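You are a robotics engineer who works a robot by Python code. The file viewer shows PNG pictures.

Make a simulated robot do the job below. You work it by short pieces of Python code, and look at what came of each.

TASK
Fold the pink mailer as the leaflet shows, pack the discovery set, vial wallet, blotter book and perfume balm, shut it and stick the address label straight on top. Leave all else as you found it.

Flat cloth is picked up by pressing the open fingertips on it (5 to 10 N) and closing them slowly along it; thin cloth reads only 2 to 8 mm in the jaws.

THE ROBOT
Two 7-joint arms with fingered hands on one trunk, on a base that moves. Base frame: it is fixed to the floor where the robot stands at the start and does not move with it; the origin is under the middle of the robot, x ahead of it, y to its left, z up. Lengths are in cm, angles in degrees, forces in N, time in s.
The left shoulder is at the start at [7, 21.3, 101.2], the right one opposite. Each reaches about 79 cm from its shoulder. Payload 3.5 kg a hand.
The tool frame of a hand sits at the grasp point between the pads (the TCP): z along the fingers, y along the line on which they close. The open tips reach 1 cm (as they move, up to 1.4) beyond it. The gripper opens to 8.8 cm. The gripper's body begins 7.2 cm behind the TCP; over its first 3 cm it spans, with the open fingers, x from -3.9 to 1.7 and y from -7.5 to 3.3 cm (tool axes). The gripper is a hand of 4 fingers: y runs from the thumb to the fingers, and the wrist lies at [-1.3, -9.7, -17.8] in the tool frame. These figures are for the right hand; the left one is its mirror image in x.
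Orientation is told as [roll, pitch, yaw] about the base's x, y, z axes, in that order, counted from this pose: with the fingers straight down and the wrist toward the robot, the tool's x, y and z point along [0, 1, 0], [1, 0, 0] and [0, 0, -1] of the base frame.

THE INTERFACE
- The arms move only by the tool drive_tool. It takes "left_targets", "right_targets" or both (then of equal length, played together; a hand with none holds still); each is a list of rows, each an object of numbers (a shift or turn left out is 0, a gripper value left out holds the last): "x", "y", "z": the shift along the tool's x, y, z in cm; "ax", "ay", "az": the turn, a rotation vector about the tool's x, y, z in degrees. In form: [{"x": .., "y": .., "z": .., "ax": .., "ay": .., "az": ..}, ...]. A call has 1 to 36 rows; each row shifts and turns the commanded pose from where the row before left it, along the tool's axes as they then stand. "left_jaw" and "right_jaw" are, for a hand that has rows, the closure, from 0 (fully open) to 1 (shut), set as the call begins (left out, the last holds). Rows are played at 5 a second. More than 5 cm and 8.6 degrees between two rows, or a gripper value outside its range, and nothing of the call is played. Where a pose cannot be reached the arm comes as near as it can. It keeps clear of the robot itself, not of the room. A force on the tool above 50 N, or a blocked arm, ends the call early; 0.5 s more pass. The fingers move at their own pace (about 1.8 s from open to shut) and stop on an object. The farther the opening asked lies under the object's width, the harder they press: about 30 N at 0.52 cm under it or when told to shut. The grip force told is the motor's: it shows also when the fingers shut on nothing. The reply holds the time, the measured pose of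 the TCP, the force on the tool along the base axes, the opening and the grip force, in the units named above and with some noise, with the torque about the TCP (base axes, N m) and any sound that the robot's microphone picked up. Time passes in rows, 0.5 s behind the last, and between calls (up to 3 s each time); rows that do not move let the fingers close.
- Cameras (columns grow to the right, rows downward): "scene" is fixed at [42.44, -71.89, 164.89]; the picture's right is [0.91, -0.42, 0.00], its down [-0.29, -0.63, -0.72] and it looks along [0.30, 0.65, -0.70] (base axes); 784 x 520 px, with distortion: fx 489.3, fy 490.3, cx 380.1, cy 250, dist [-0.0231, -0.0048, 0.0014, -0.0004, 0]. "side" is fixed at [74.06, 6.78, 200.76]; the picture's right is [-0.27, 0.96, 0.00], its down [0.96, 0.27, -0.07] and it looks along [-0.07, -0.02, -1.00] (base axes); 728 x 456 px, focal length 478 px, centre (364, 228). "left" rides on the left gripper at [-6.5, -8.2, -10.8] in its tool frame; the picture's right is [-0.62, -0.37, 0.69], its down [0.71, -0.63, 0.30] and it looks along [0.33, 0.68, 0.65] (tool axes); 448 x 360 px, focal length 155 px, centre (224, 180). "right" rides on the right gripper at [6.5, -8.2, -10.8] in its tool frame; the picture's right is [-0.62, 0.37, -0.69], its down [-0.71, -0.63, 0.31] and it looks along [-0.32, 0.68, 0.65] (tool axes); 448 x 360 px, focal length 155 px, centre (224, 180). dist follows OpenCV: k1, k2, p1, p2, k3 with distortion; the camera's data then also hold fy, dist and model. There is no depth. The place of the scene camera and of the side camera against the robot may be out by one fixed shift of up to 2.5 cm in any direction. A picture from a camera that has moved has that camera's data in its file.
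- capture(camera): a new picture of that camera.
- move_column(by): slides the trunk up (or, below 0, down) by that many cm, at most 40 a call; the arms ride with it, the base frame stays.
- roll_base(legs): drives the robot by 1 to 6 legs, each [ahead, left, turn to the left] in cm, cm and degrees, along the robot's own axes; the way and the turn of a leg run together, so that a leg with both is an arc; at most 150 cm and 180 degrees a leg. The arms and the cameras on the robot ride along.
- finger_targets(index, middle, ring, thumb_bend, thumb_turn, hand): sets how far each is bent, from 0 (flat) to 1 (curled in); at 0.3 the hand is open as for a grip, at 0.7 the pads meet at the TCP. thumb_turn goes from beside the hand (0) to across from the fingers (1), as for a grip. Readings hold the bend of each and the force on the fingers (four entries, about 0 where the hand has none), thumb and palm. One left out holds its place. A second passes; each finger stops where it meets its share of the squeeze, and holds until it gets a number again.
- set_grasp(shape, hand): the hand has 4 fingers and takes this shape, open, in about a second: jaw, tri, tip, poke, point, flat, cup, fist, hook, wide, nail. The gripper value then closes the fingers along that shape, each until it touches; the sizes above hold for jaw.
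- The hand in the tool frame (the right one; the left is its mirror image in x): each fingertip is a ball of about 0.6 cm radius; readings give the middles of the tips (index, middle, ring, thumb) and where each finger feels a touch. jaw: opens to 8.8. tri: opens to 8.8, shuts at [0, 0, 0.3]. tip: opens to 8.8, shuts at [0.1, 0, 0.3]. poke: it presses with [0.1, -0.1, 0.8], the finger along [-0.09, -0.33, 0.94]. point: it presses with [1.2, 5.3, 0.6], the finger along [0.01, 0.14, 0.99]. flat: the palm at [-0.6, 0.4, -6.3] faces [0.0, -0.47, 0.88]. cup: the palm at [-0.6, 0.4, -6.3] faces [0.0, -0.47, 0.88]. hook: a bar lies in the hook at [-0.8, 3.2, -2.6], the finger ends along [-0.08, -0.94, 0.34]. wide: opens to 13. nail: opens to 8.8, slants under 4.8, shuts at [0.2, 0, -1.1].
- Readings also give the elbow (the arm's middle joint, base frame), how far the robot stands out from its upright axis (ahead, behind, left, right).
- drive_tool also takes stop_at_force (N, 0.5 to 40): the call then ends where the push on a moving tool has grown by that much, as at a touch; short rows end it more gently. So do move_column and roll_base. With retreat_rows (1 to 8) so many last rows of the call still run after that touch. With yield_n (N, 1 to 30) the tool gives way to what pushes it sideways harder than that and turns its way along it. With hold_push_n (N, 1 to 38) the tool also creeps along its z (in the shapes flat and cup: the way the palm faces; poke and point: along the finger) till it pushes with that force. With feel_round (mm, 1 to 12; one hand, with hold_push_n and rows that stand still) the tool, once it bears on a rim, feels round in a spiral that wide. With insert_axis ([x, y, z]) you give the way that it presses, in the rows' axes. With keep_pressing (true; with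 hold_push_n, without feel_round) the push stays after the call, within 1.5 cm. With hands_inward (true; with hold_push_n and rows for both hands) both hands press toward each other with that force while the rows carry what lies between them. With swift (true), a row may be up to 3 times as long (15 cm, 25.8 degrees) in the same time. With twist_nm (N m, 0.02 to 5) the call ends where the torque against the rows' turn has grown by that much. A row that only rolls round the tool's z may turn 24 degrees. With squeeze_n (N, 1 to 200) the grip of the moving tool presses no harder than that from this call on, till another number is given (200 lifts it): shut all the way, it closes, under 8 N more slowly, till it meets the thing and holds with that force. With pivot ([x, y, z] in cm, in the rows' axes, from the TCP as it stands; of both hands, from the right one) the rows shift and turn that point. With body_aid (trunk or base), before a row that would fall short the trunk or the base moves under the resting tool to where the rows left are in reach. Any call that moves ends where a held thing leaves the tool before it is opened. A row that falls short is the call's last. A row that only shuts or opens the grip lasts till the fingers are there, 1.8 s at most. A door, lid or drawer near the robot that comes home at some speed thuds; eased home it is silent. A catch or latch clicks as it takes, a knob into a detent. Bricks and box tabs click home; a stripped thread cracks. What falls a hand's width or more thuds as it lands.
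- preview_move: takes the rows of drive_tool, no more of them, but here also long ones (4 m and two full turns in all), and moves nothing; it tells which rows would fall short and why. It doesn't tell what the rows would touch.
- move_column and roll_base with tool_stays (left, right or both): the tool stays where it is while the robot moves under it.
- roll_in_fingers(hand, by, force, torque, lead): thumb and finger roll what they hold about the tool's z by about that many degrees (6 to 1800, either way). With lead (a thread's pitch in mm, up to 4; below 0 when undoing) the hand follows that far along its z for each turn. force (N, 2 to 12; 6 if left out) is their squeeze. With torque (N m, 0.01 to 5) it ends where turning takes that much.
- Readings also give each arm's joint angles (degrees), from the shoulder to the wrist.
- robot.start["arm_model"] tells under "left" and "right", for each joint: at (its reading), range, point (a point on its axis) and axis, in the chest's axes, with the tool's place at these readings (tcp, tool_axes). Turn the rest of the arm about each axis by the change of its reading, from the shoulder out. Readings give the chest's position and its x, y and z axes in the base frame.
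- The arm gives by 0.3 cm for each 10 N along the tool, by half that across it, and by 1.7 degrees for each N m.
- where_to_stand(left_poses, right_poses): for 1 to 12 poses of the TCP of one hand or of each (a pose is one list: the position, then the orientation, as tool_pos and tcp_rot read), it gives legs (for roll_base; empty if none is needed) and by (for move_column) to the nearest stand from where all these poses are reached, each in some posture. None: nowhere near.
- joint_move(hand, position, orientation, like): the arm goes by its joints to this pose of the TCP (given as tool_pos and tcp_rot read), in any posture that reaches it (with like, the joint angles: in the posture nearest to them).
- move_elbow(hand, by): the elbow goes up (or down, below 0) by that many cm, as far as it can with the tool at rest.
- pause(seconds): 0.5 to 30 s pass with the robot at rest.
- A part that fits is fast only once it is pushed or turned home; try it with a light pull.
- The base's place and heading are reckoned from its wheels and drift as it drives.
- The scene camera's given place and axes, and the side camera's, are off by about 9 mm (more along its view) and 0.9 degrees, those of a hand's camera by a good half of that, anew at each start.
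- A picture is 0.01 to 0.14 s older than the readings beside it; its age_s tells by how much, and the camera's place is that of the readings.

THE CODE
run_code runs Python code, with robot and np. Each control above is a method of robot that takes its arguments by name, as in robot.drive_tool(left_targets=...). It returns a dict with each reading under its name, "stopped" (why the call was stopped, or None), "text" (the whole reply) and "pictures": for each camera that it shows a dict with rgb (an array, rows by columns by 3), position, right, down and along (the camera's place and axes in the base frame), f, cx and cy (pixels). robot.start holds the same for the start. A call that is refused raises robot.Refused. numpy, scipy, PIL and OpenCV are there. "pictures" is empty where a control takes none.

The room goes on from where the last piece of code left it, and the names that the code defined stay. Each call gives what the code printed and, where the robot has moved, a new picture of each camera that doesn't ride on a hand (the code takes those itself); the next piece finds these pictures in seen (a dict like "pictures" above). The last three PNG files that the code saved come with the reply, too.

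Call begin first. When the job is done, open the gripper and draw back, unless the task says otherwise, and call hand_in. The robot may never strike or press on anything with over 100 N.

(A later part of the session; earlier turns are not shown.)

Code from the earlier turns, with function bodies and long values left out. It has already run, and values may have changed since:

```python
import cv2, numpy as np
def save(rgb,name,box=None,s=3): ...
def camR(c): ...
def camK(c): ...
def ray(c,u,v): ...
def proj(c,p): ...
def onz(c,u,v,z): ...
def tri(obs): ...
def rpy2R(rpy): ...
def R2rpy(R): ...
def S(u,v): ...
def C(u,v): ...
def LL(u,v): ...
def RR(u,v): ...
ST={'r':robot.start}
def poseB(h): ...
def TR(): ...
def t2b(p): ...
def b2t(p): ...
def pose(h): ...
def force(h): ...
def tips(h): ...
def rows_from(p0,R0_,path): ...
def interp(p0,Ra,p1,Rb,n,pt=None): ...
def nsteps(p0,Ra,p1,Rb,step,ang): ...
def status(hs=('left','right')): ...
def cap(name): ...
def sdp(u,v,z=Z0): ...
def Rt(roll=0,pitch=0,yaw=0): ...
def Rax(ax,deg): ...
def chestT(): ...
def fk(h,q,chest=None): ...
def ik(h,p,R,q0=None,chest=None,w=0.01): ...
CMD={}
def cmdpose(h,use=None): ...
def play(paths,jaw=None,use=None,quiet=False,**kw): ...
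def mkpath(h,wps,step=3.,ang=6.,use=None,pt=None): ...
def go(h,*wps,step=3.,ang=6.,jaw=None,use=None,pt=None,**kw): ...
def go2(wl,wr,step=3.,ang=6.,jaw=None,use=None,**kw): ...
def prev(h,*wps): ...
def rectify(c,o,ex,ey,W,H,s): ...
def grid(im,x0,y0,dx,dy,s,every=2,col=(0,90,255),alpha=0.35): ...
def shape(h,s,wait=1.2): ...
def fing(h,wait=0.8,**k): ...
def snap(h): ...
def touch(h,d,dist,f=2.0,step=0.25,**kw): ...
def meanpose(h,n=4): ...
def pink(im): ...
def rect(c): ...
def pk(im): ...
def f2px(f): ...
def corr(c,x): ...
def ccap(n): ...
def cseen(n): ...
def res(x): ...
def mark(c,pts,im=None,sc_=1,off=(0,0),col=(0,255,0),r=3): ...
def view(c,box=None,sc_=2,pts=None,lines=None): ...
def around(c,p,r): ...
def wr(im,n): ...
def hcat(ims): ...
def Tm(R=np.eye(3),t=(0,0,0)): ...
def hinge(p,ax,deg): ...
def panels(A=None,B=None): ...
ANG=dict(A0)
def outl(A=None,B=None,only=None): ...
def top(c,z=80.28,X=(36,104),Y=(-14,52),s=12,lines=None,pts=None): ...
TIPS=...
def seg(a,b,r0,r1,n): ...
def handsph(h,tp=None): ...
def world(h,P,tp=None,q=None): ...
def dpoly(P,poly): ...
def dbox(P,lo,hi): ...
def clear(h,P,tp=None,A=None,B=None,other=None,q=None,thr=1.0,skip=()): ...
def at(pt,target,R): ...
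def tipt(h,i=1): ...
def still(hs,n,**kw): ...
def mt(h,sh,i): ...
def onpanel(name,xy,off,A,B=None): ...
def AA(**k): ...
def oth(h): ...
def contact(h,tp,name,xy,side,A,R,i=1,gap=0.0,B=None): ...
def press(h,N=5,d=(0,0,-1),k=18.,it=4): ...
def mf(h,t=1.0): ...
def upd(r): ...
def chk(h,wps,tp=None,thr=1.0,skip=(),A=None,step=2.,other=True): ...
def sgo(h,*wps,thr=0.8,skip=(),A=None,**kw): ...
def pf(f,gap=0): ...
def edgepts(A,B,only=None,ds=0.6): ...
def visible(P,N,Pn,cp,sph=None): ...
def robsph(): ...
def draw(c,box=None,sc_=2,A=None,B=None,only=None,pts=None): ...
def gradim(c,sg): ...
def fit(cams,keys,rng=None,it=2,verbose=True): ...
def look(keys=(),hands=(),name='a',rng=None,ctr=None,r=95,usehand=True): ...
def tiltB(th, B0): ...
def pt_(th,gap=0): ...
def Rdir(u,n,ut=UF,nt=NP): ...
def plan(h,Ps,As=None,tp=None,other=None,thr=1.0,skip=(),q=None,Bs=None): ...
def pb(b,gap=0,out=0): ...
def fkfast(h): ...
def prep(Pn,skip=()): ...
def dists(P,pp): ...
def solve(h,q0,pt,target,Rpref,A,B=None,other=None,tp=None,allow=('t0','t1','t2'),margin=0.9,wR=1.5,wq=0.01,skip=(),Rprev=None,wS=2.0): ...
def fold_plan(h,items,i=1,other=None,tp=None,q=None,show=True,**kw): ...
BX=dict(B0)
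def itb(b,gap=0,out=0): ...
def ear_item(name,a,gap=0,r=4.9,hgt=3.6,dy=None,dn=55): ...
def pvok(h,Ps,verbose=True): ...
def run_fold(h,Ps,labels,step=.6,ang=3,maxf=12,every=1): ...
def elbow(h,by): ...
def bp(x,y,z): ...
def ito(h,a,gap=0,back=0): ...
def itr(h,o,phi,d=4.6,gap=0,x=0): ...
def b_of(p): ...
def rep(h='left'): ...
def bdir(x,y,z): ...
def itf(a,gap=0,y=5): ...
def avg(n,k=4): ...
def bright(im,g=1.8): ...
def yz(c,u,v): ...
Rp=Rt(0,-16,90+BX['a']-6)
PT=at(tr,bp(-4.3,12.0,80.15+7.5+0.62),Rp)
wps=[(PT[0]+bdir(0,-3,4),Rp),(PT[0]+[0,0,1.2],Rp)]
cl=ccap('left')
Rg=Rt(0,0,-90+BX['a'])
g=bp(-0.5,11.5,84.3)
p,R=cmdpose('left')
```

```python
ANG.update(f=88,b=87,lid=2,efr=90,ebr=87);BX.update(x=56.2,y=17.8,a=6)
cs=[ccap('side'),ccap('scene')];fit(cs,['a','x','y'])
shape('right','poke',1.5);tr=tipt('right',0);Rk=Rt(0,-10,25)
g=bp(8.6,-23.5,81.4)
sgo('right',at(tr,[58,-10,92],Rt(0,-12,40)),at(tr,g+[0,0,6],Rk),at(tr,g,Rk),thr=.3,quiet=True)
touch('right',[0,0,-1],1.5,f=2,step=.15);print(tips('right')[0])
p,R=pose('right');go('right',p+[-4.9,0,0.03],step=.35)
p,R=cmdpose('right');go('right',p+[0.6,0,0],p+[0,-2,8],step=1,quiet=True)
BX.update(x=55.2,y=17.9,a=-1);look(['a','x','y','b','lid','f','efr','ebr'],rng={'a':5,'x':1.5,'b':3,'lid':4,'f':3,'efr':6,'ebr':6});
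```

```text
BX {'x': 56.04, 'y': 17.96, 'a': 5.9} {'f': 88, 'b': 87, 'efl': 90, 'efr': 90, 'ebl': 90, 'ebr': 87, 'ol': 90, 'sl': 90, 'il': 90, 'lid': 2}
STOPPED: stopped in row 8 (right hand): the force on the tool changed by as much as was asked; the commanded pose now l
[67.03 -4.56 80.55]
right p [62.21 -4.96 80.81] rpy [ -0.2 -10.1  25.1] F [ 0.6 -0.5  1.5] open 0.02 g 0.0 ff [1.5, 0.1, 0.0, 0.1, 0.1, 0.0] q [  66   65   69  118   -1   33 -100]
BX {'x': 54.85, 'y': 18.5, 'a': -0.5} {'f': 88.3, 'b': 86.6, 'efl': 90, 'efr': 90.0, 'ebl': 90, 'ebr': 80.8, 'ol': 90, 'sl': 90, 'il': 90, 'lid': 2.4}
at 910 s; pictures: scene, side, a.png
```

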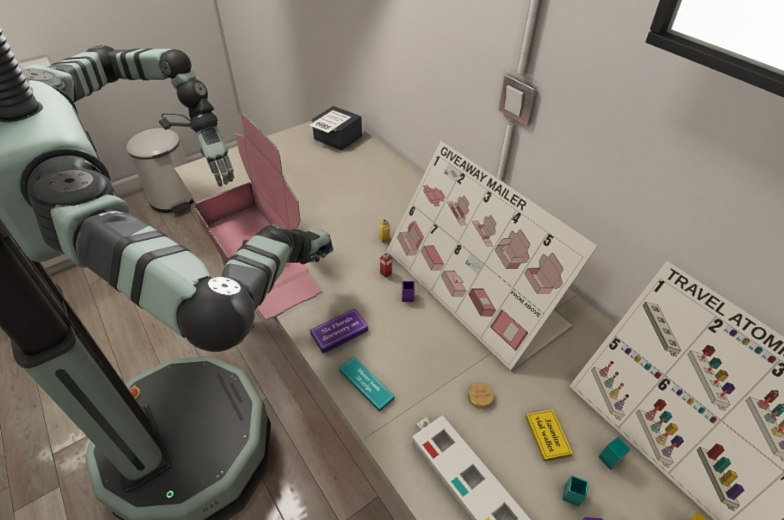

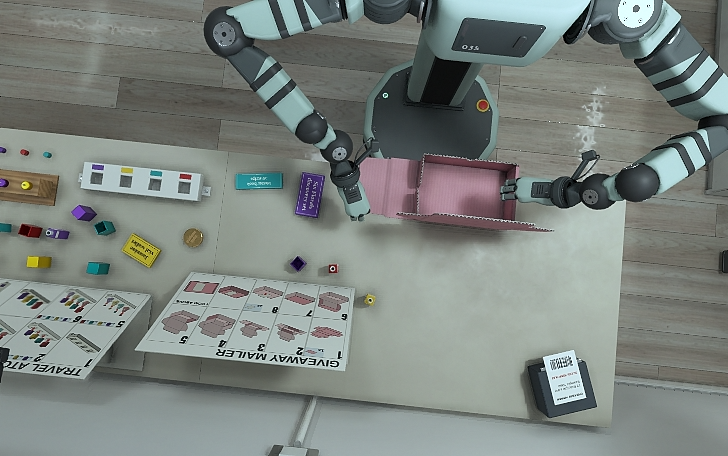

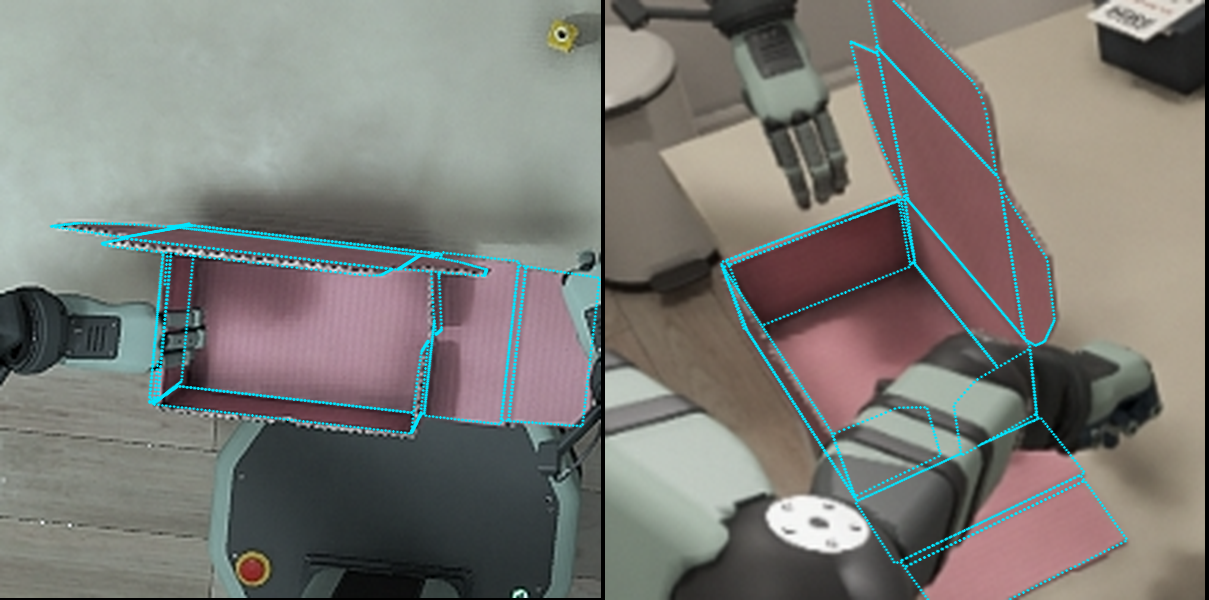

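```python
status()
import inspect
print(BX,ANG)
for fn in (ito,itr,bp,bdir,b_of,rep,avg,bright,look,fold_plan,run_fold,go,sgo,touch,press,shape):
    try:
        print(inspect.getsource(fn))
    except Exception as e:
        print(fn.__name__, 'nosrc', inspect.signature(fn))
```

```text
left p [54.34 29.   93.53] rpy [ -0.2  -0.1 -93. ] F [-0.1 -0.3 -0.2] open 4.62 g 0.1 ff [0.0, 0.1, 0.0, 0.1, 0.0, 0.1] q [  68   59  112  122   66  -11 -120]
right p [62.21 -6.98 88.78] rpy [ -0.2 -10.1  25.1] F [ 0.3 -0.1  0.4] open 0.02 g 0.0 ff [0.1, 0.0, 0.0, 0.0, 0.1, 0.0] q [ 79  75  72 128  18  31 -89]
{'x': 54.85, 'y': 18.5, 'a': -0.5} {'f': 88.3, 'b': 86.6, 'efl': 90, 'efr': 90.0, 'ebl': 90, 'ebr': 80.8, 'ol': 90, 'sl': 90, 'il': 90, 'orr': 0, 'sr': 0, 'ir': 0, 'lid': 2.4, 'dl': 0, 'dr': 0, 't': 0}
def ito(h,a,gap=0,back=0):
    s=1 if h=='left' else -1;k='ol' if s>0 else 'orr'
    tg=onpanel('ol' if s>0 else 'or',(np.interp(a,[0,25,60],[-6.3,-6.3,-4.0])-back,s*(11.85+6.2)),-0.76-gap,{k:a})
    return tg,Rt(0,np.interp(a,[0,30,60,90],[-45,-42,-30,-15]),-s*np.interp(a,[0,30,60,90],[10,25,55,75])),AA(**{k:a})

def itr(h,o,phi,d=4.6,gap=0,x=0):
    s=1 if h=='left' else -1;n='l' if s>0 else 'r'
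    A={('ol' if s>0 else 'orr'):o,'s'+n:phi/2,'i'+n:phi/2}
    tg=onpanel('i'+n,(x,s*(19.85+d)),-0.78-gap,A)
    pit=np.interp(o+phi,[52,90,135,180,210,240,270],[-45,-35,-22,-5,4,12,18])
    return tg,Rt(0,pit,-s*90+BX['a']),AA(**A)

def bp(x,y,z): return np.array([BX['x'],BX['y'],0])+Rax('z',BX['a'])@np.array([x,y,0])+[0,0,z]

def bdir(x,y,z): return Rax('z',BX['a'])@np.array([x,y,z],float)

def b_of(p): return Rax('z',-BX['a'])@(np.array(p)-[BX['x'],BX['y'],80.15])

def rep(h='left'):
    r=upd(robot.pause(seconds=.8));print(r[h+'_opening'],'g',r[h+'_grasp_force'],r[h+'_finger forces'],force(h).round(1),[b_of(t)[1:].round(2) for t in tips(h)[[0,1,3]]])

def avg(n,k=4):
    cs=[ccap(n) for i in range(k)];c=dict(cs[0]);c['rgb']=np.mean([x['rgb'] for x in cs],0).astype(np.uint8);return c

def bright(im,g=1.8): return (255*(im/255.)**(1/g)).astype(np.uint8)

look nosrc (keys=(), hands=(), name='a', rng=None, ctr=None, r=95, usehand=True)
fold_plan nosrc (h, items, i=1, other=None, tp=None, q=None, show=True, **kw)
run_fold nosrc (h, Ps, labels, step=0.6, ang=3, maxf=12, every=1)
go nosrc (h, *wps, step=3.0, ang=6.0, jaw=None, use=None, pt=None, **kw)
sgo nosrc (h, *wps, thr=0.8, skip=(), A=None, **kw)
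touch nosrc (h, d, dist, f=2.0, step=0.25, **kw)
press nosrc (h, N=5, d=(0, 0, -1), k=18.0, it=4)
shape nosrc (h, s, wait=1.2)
at 910 s; pictures: none, as the robot has not moved
```

```python
cs=avg('scene');cd=avg('side')
import cv2
wr(cv2.resize(cs['rgb'],None,fx=1.6,fy=1.6,interpolation=cv2.INTER_CUBIC),'a_scene')
wr(cv2.resize(cd['rgb'],None,fx=1.8,fy=1.8,interpolation=cv2.INTER_CUBIC),'a_side')
```

```text
at 910 s; pictures: a_scene.png, a_side.png
```

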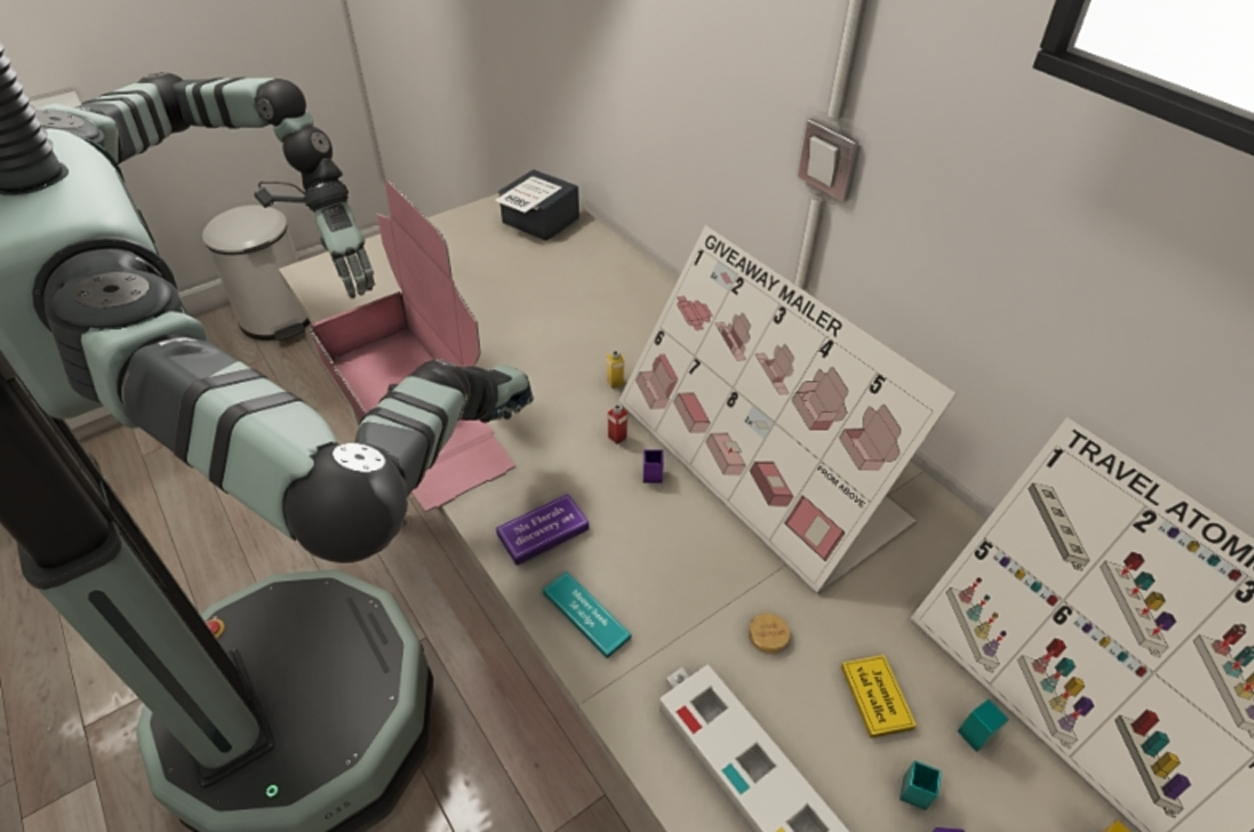

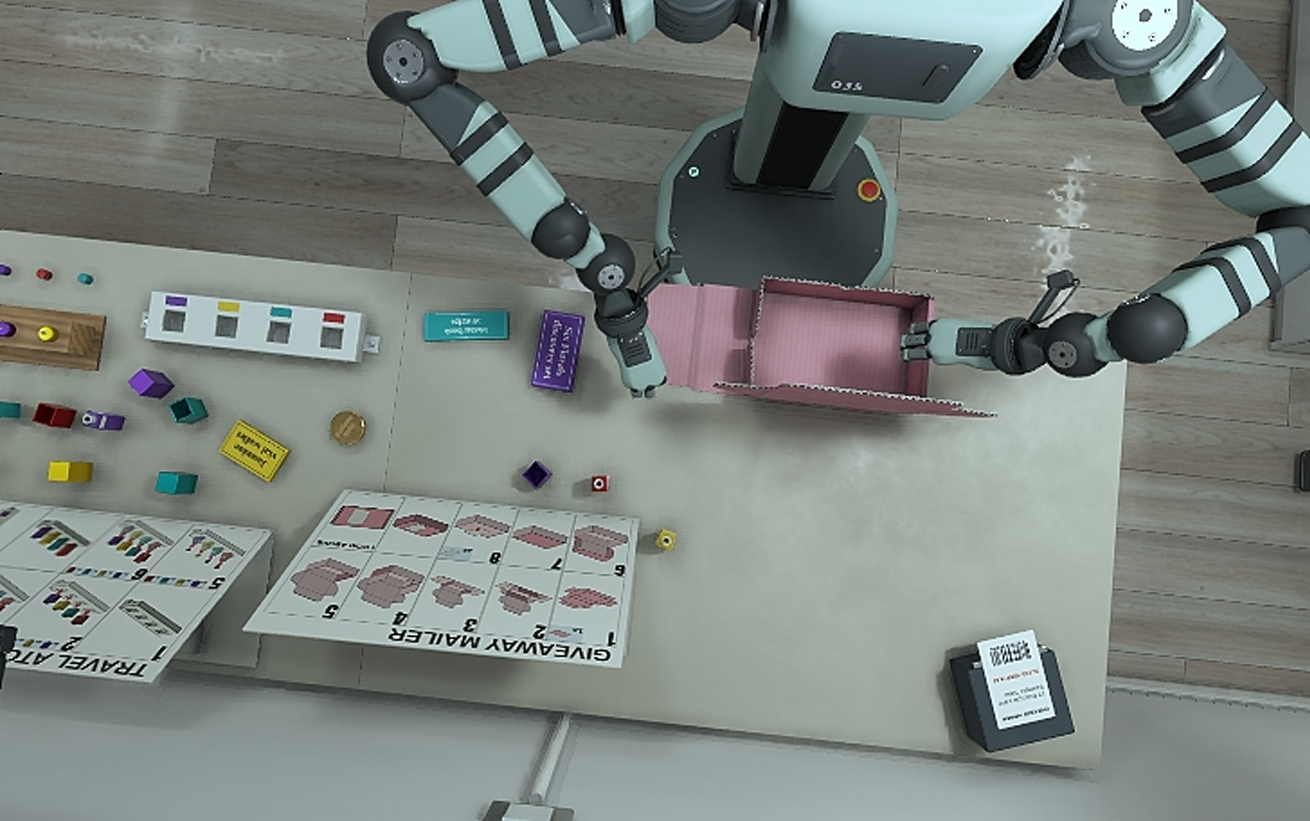

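```python
ANG['ebr']=86
cs=look(['x','y','a','f','b'],name='a',rng={'x':.6,'y':.6,'a':2,'f':5,'b':5})
PH=fold_plan('left',[(bp(0.5,0.3,80.9),Rt(0,-15,-82),AA())],i=0,allow=('t0',),tp='poke')
oL=world('left',PH[0],'poke',ik('left',*PH[0])[0])
its=[ito('right',0,1.0,5),ito('right',0,1.0,0)]+[ito('right',a) for a in [0,10,20,32,45,60,75,86]]
PR=fold_plan('right',its,i=1,tp='flat',other=oL,wR=3)
```

```text
BX {'x': 54.81, 'y': 18.52, 'a': -0.5} {'f': 88.6, 'b': 86.4, 'efl': 90, 'efr': 90.0, 'ebl': 90, 'ebr': 86, 'ol': 90, 'sl': 90, 'il': 90, 'lid': 2.4}
0 [55.3 18.8 80.9] rpy [ -2 -12 -82] q [  47   46  106  107   41    2 -130] e0.0 base[t0 0.0] table[t0 0.3]
0 [43.4  0.6 78.4] rpy [  0 -45  10] q [ -26   31  105   85  -76  -21 -146] e0.0 
1 [48.4  0.5 78.4] rpy [  0 -45  10] q [ -20   32  107   87  -71  -16 -148] e0.0 
2 [48.4  0.5 79.4] rpy [  0 -45  10] q [ -20   34  106   91  -72  -16 -150] e0.0 or[t1 0.0 t0 0.3] sr[t2 0.2] ir[t2 0.2]
3 [48.4  0.5 80.5] rpy [ -1 -45  14] q [ -20   38  105   95  -70  -15 -151] e0.0 or[t0 -0.0 t1 0.0]
4 [48.4  0.6 81.6] rpy [ -8 -45  25] q [ -18   44  103   98  -68  -17 -155] e0.0 or[t0 -0.1 t1 0.0]
5 [48.8  1.1 82.8] rpy [-14 -45  38] q [ -14   52  101  102  -61  -18 -158] e0.0 or[t0 -0.1 t1 0.0]
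6 [49.7  1.8 84. ] rpy [-14 -40  51] q [  -6   64  100  109  -46  -18 -157] e0.0 or[t0 -0.2 t1 0.0]
7 [50.7  2.9 85.1] rpy [ -9 -34  61] q [   5   73  102  115  -25  -17 -152] e0.0 or[t0 -0.1 t1 0.0]
8 [50.7  4.4 85.9] rpy [ -4 -27  65] q [  13   78  105  121   -8  -11 -147] e0.0 or[t0 -0.0 t1 0.0]
9 [50.7  5.5 86.3] rpy [ -2 -21  70] q [  20   79  108  125    7   -6 -143] e0.0 or[t1 0.0 t0 0.2]
at 910 s; pictures: a.png
```

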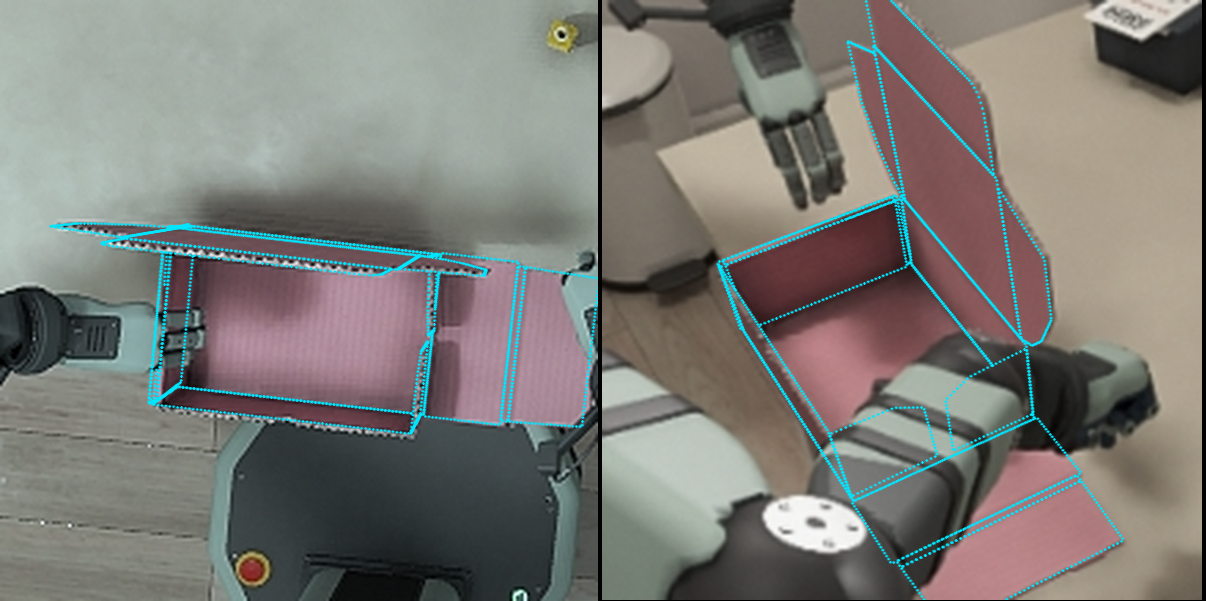

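```python
p,R=PH[0]
sgo('left',(np.array([55,25,95.]),Rt(0,-8,-88)),quiet=True)
shape('left','poke',2.0)
W=[(p+[0,0,11],R),(p+[0,0,0.8],R)]
print(pvok('left',W))
sgo('left',*W,thr=0.5,skip=('base','table'))
touch('left',[0,0,-1],1.6,f=3,step=.2);CMD['left']=pose('left');press('left',13)
print(b_of(tips('left')[0]))
status()
```

```text
True
left p [55.41 18.95 82.05] rpy [ -2.5 -11.6 -82.2] F [-0.5 -0.5  0.6] open 0.0 g 0.1 ff [0.0, 0.0, 0.0, 0.0, 0.0, 0.0] q [  48   46  105  109   41    3 -128]
STOPPED: stopped in row 8 (left hand): the force on the tool changed by as much as was asked; the commanded pose now li
left press 12.9
[0.62 0.01 0.68]
left p [55.54 18.6  81.05] rpy [ -2.5 -12.2 -82.1] F [ 0.6  1.  12.7] open 0.0 g 0.1 ff [13.0, 0.0, 0.0, 0.0, 0.0, 0.0] q [  47   46  104  107   39    2 -130]
right p [62.1  -6.94 88.66] rpy [ -0.2 -10.1  25.1] F [ 0.1  0.4 -0.2] open 0.02 g 0.1 ff [0.1, 0.1, 0.1, 0.1, 0.0, 0.0] q [ 75  75  77 127  19  31 -89]
at 921 s; pictures: scene, side
```

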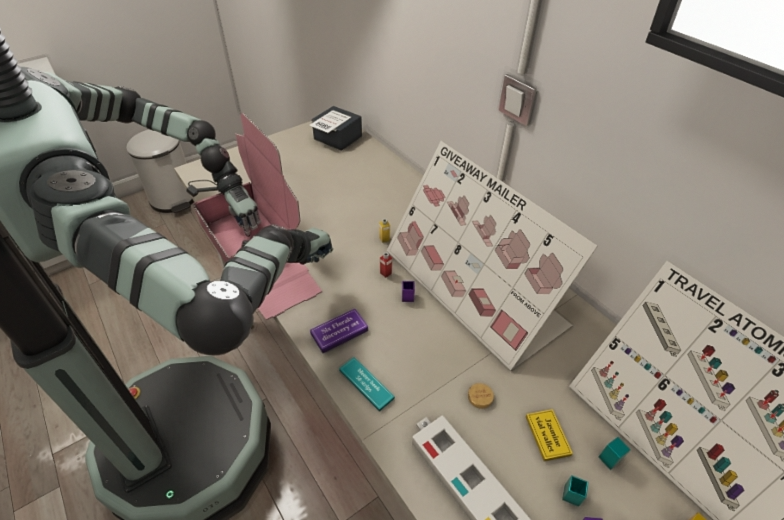

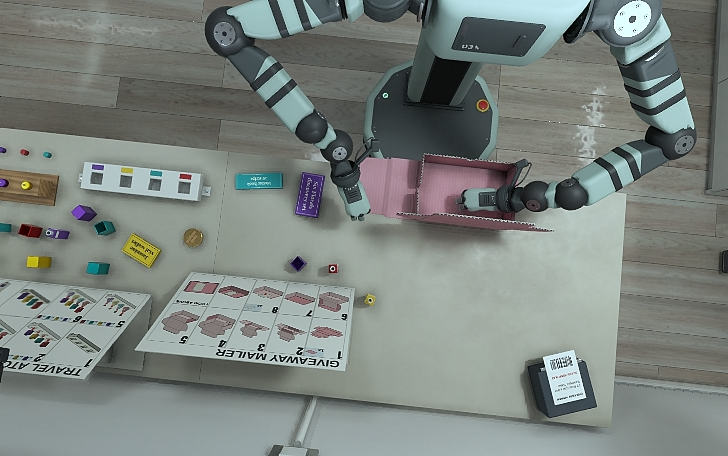

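```python
print(PR[0][0],R2rpy(PR[0][1]))
R0p=PR[0][1]
W=[(np.array([52,-14,91.]),Rt(0,-20,22)),(np.array([42,-14,88.]),Rt(0,-35,15)),(np.array([35.5,-12,79.]),R0p),(PR[0][0]+[0,-3,0],R0p),PR[0]]
print(chk('right',W,tp='flat',thr=1.0))
print(pvok('right',W+PR[1:]))
r=prev('right',*(W+PR[1:]))
```

```text
[38.1   0.53 71.01] [  0.24 -44.63  10.32]
0
True
every row is in reach
right fingertips at the last pose, as now bent (base frame): [[46.5, 6.6, 81.3], [47.1, 4.7, 85.1], [48.2, 4.0, 85.6], [45.8, 5.2, 84.5]]
at 921 s; pictures: scene, side
```

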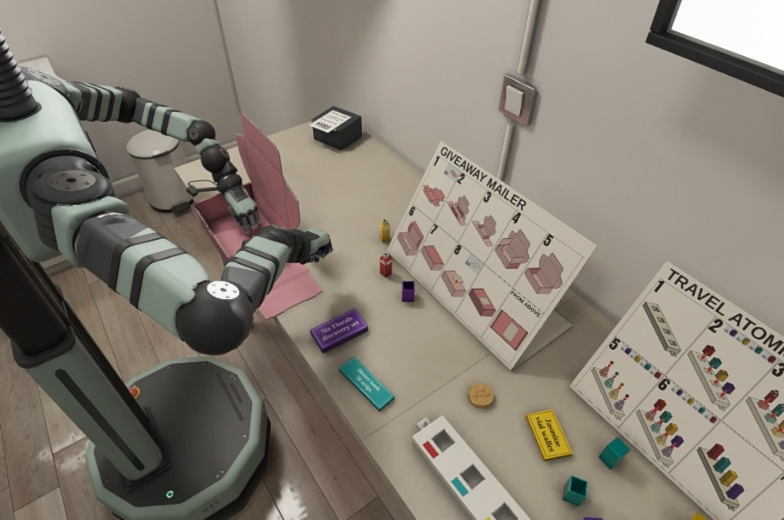

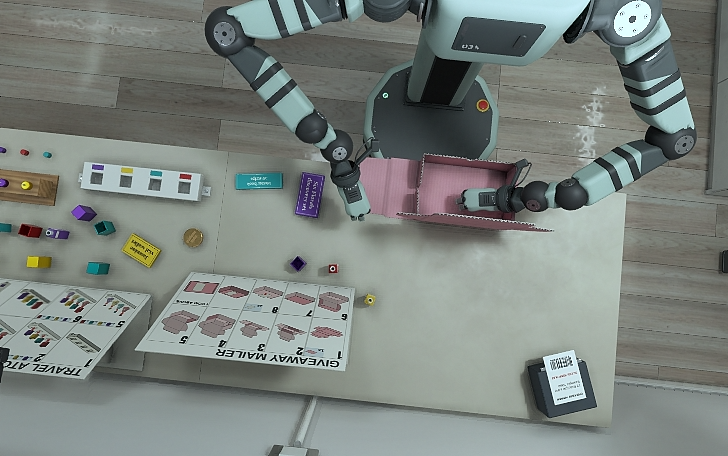

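```python
go('right',W[0],quiet=True)
shape('right','flat',2.0)
sgo('right',*W[1:],step=2.5,ang=5)
go('right',PR[1],step=1.2)
print(tips('right'),force('left'))
cs=look([],['right'],name='a')
```

```text
right p [37.89  0.39 71.  ] rpy [  0.2 -44.6  10.4] F [-0.7 -0.9  0. ] open 8.08 g 0.0 ff [0.1, 0.1, 0.0, 0.0, 0.0, 0.0] q [ -31   30  115   87  -69  -26 -149]
right p [43.09  0.49 70.86] rpy [ -0.2 -44.9  10.3] F [ 0.   0.7 -0.1] open 8.08 g 0.0 ff [0.0, 0.0, 0.0, 0.0, 0.1, 0.0] q [ -25   31  115   88  -66  -20 -150]
[[47.17  2.27 78.01]
 [48.32  0.52 78.33]
 [47.9  -1.48 78.07]
 [43.06  3.99 77.08]] [-1.39  1.36  9.  ]
at 933 s; pictures: scene, side, a.png, ah.png
```

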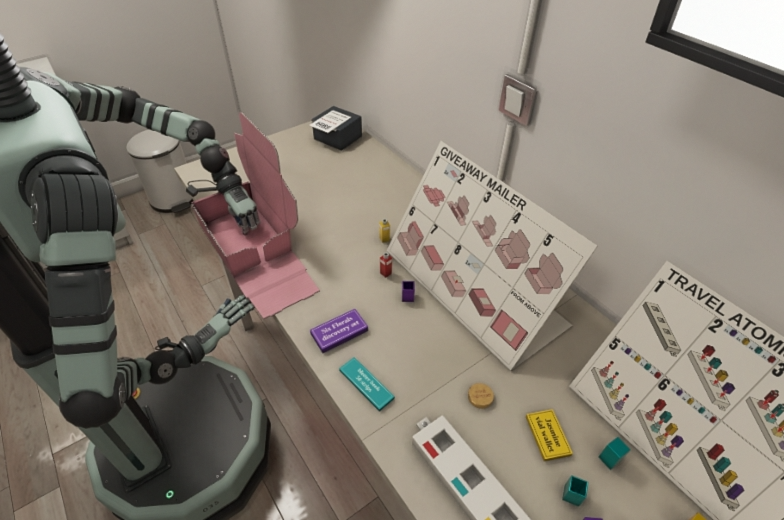

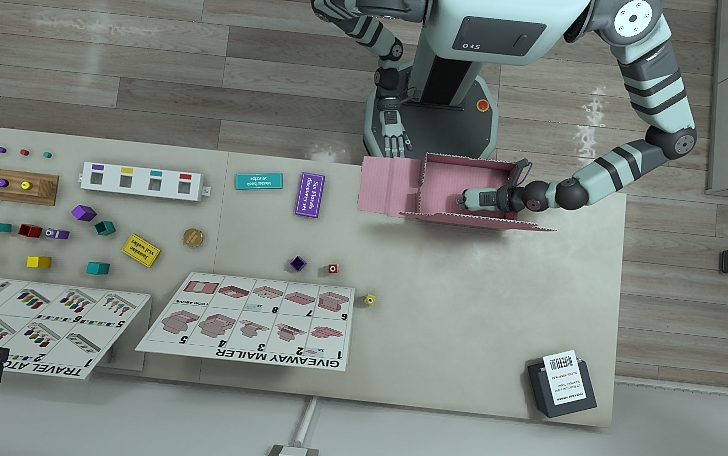

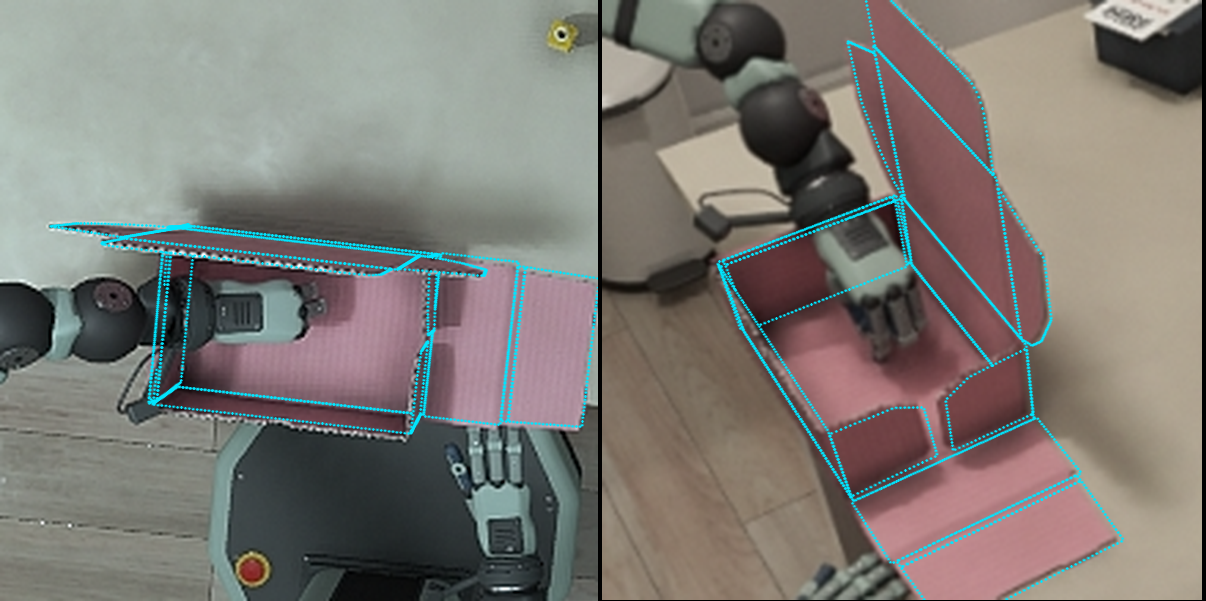

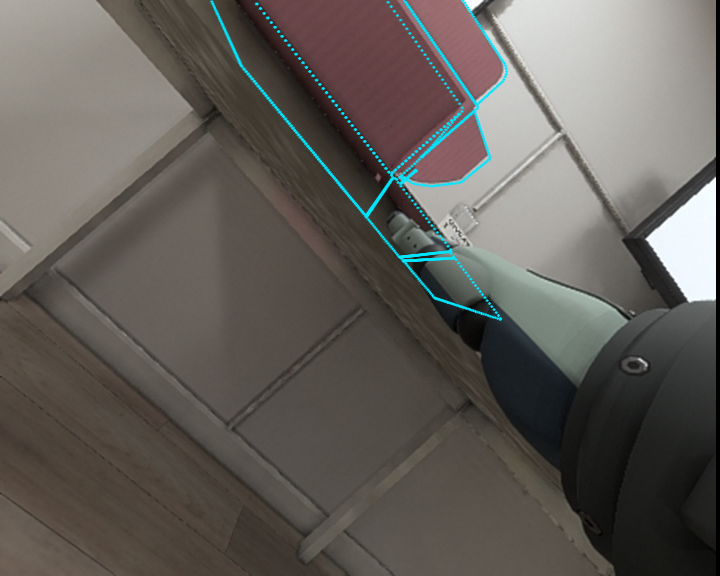

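```python
press('left',13)
ok=run_fold('right',PR[2:],[0,10,20,32,45,60,75,86],maxf=10)
ANG['orr']=86
cs=look(['x','y','a','orr'],['right'],name='a',rng={'x':.6,'y':.6,'a':2,'orr':10})
```

```text
left press 9.9
0 [-0.4  0.  -0.2] [0.0, 0.1, 0.0, 0.0, 0.0, 0.0] other 9.7
10 [-0.4 -0.5 -1.5] [0.1, 1.0, 0.1, 0.1, 0.0, 0.0] other 10.5
20 [-0.5 -0.2 -2. ] [0.2, 1.5, 0.1, 0.0, 0.0, 0.0] other 9.5
32 [-0.8 -0.7 -2.3] [0.2, 2.1, 0.0, 0.0, 0.1, 0.0] other 9.3
45 [-0.4 -1.1 -1.6] [1.1, 1.2, 0.0, 0.1, 0.0, 0.2] other 8.4
60 [-0.7 -1.5 -0.5] [0.0, 1.9, 0.0, 0.1, 0.0, 0.0] other 8.8
75 [ 0.1 -1.5 -1.1] [0.0, 1.4, 0.1, 0.1, 0.0, 0.0] other 10.1
86 [ 0.1 -1.2  0.6] [0.0, 1.4, 0.2, 0.0, 0.0, 0.0] other 10.3
BX {'x': 54.67, 'y': 18.64, 'a': -0.1} {'f': 88.6, 'b': 86.4, 'efl': 90, 'efr': 90.0, 'ebl': 90, 'ebr': 86, 'ol': 90, 'sl': 90, 'il': 90, 'orr': 84.7, 'lid': 2.4}
at 948 s; pictures: scene, side, a.png, ah.png
```

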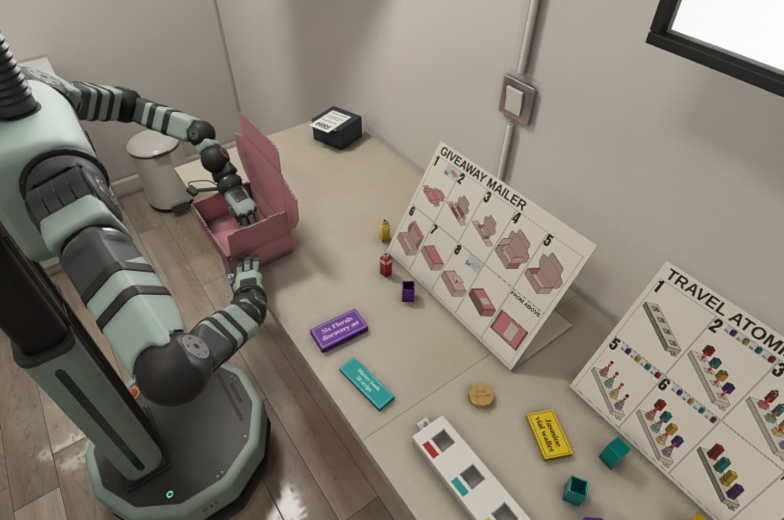

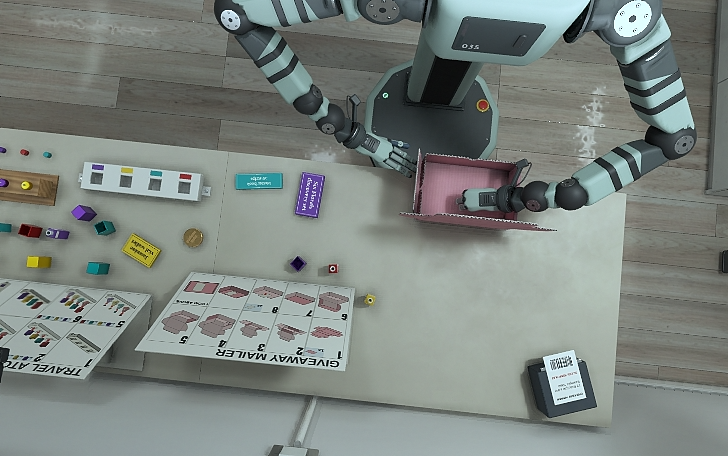

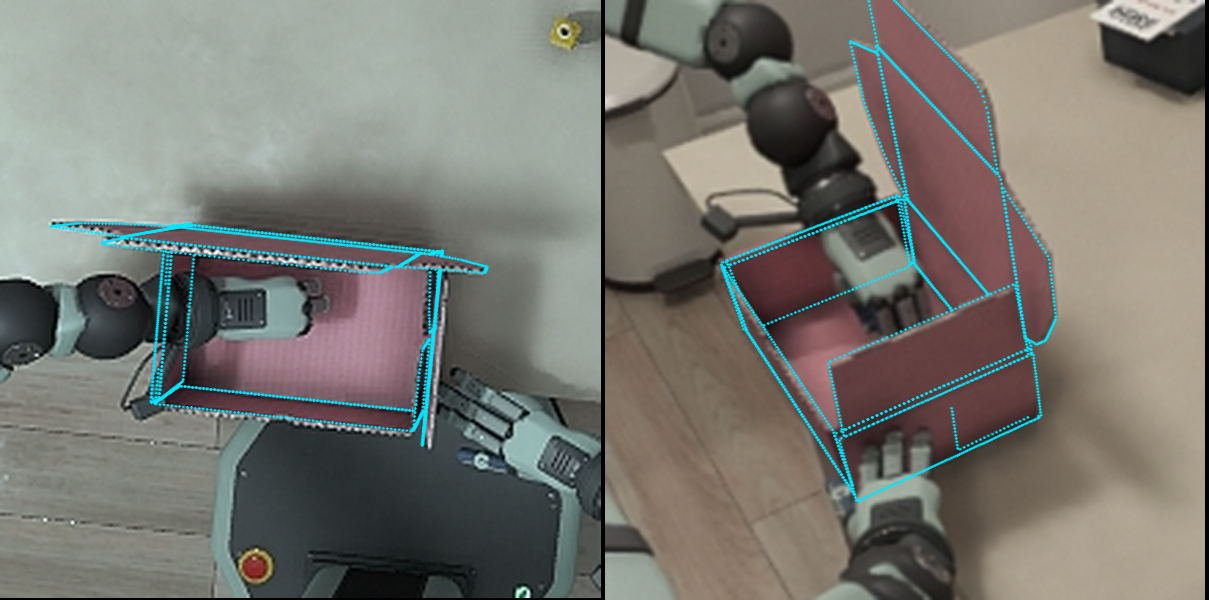

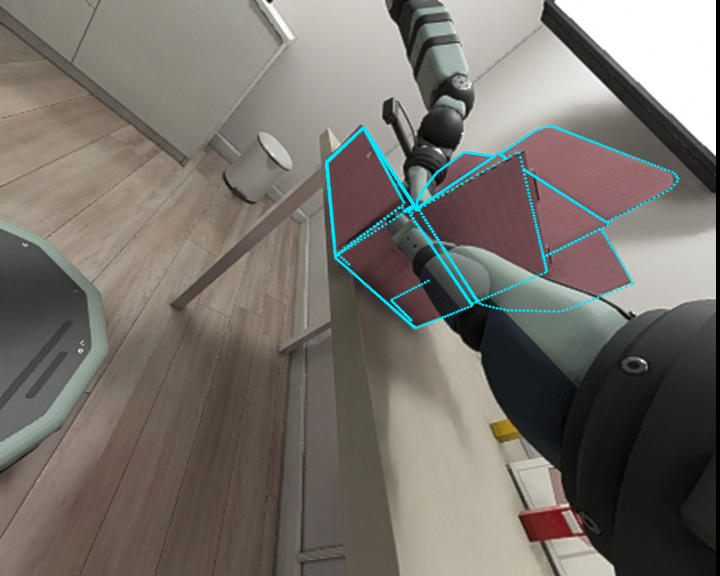

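```python
p,R=cmdpose('right')
go('right',PR[-2],PR[-3],step=.8,ang=3,quiet=True)
p,R=cmdpose('right')
go('right',p+[-1,-6,-0.5],p+[-1,-14,0.5],step=1.5)
ANG['orr']=52
cs=look(['x','y','a','orr','f','b'],['right'],name='a',rng={'x':.6,'y':.6,'a':2,'orr':10,'f':4,'b':4})
seq=[(52,0),(65,0),(78,0),(88,3),(90,20),(90,40),(90,60),(90,80),(90,100),(90,115),(90,130),(90,145)]
tpj=np.array(TIPS['jaw']).copy();tpj[:,1]*=4.5/5
its=[itr('right',ANG['orr'],0,gap=1.5)]+[itr('right',o,f) for o,f in seq]
PR=fold_plan('right',its,i=1,tp=tpj,other=oth('right'),wR=6,wS=.5,margin=.5) if False else None
```

```text
right p [ 46.1  -16.04  79.26] rpy [ -9.1 -33.9  61.2] F [ 0.3 -0.1 -0.5] open 0.01 g 0.1 ff [0.0, 0.0, 0.0, 0.1, 0.0, 0.0] q [  -2   84  105  100  -36  -39 -137]
BX {'x': 54.65, 'y': 18.98, 'a': -0.3} {'f': 88.0, 'b': 86.2, 'efl': 90, 'efr': 90.0, 'ebl': 90, 'ebr': 86, 'ol': 90, 'sl': 90, 'il': 90, 'orr': 52.3, 'lid': 2.4}
at 954 s; pictures: scene, side, a.png, ah.png
```

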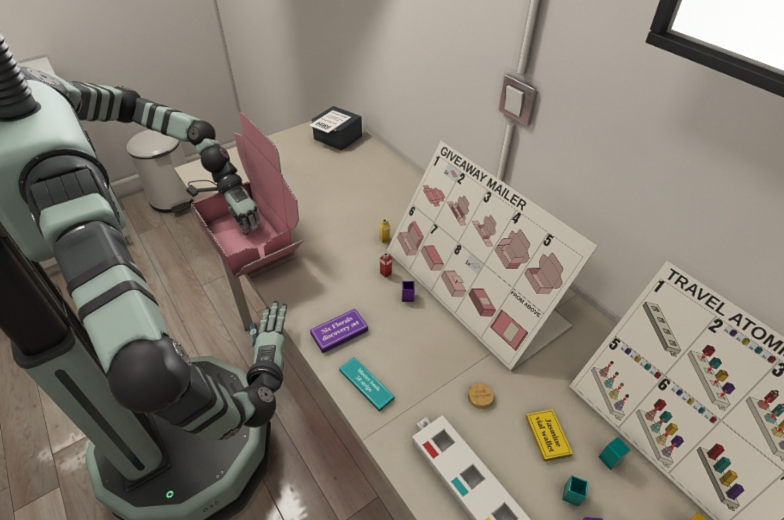

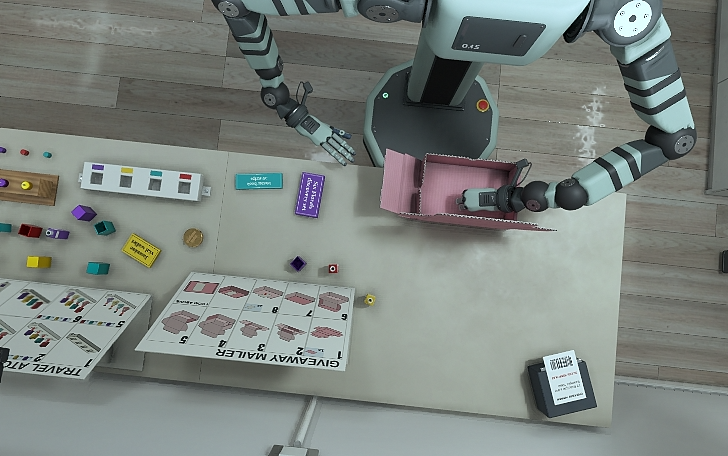

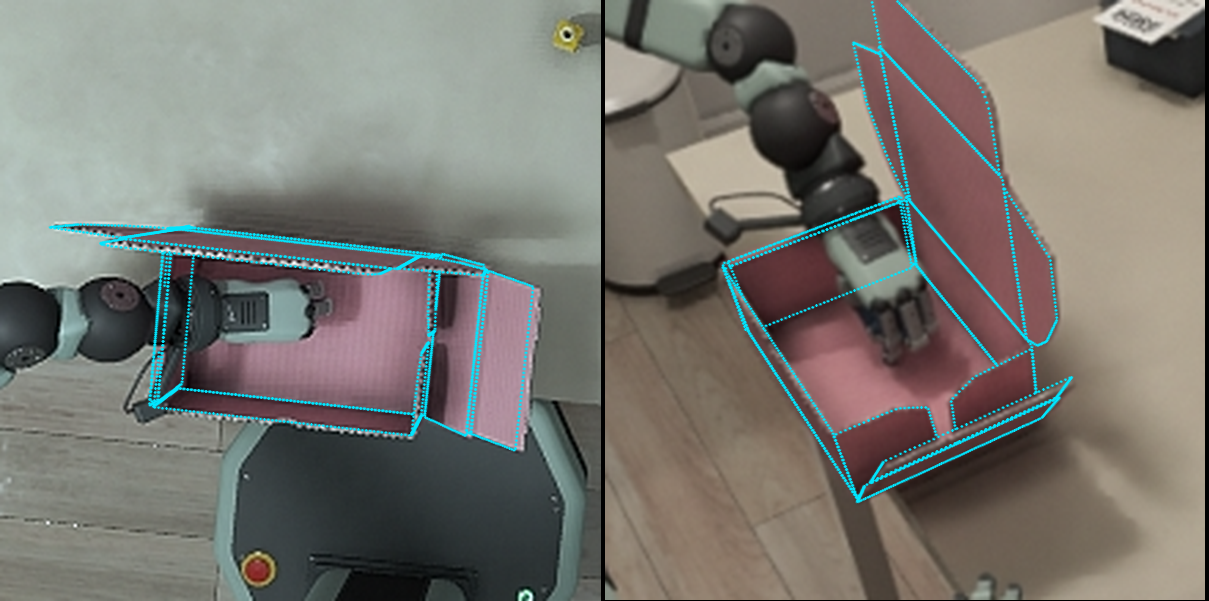

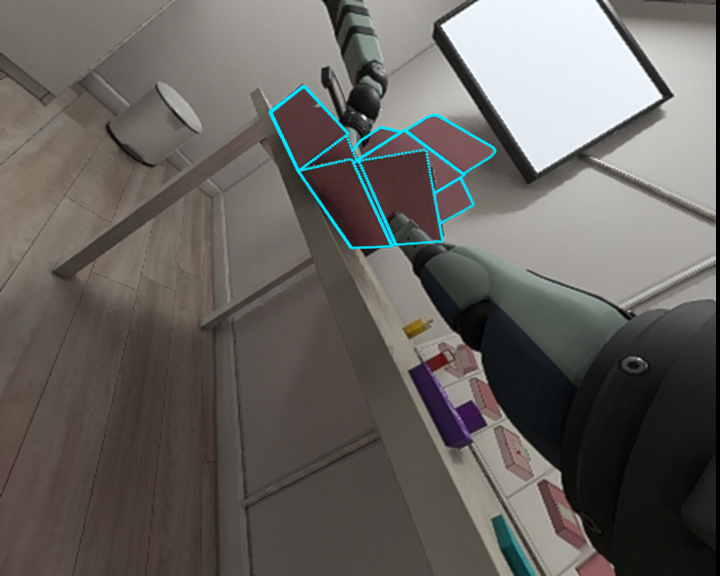

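```python
sgo('right',(np.array([48,-17,91.]),Rt(0,-40,75)),quiet=True)
shape('right','jaw',1.0);still(['right'],6,jaw={'right':0.12},quiet=True)
print(ST['r']['right_fingertips'])
cc=[avg('side'),avg('scene'),avg('left'),avg('right')]
fit(cc,['x','y','a','orr','f','b'],{'x':.6,'y':.6,'a':2,'orr':5,'f':4,'b':4})
print(b_of(tips('left')[0]),tips('left')[0])
its=[itr('right',ANG['orr'],0,gap=1.5)]+[itr('right',o,f) for o,f in seq]
PR=fold_plan('right',its,i=1,other=oth('right'),wR=6,wS=.5,margin=.5)
wr(hcat([np.rot90(draw(cc[0],around(cc[0],bp(0,0,84),70),4.3),2),draw(cc[1],around(cc[1],bp(0,0,84),70),4.3)]),'a')
wr(hcat([draw(c,None,1.6) for c in cc[2:]]),'ah')
```

```text
[[0.51, 4.08, 0.53], [-0.89, 4.5, 0.23], [-2.3, 4.51, 0.01], [-0.03, -4.49, 0.21]]
BX {'x': 54.53, 'y': 18.76, 'a': -0.3} {'f': 88.0, 'b': 85.9, 'efl': 90, 'efr': 90.0, 'ebl': 90, 'ebr': 86, 'ol': 90, 'sl': 90, 'il': 90, 'orr': 52.7, 'lid': 2.4}
[0.6  0.77 0.74] [55.13 19.53 80.89]
0 [54.4 -2.5 88.8] rpy [  0 -45  90] q [  43   69   99   90   21  -62 -148] e0.0 
1 [54.4 -1.5 89.6] rpy [  0 -45  90] q [  42   69  100   92   20  -60 -146] e0.0 ir[t1 0.0 t2 0.1]
2 [54.4  0.9 91.2] rpy [  0 -42  90] q [  44   71  102  100   21  -52 -143] e0.0 ir[t1 0.0 t2 0.1 t0 0.4]
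3 [54.5  3.5 92.3] rpy [  0 -38  90] q [  46   71  103  107   23  -44 -140] e0.0 ir[t1 0.0 t2 0.1 t0 0.3]
4 [54.5  5.9 92.8] rpy [  0 -35  90] q [  48   69  103  111   26  -36 -137] e0.0 ir[t1 0.0 t2 0.2 t0 0.2]
5 [54.5  7.9 92.7] rpy [  0 -29  90] q [  52   67  104  115   30  -28 -134] e0.0 ir[t1 0.0 t0 0.1 t2 0.2]
6 [54.5  9.5 92.1] rpy [  0 -23  90] q [  55   64  104  118   36  -20 -130] e0.0 ir[t0 -0.0 t1 0.0 t2 0.2]
7 [54.5 10.9 91. ] rpy [  2 -16  90] q [  60   59  103  118   43  -13 -125] e0.0 ir[t0 -0.1 t1 0.0 t2 0.2]
8 [54.5 11.8 89.6] rpy [ 3 -8 90] q [  64   53  101  118   50   -6 -120] e0.0 ir[t0 -0.2 t1 0.0 t2 0.2]
9 [54.5 12.1 87.9] rpy [ 4 -1 89] q [  67   48   99  117   56   -1 -115] e0.0 ir[t0 -0.2 t1 0.0 t2 0.2]
10 [54.5 12.  86.6] rpy [ 4  3 88] q [  68   45   97  116   59    2 -111] e0.1 ir[t0 -0.3 t1 0.0 t2 0.1]
11 [54.5 11.6 85.4] rpy [ 4  7 87] q [  69   43   96  116   61    5 -109] e0.1 ir[t0 -0.3 t1 0.0 t2 0.1]
12 [54.5 10.9 84.3] rpy [ 3 11 86] q [  70   41   95  116   64    8 -106] e0.1 ir[t0 -0.3 t1 0.0 t2 0.1]
at 959 s; pictures: scene, side, a.png, ah.png
```

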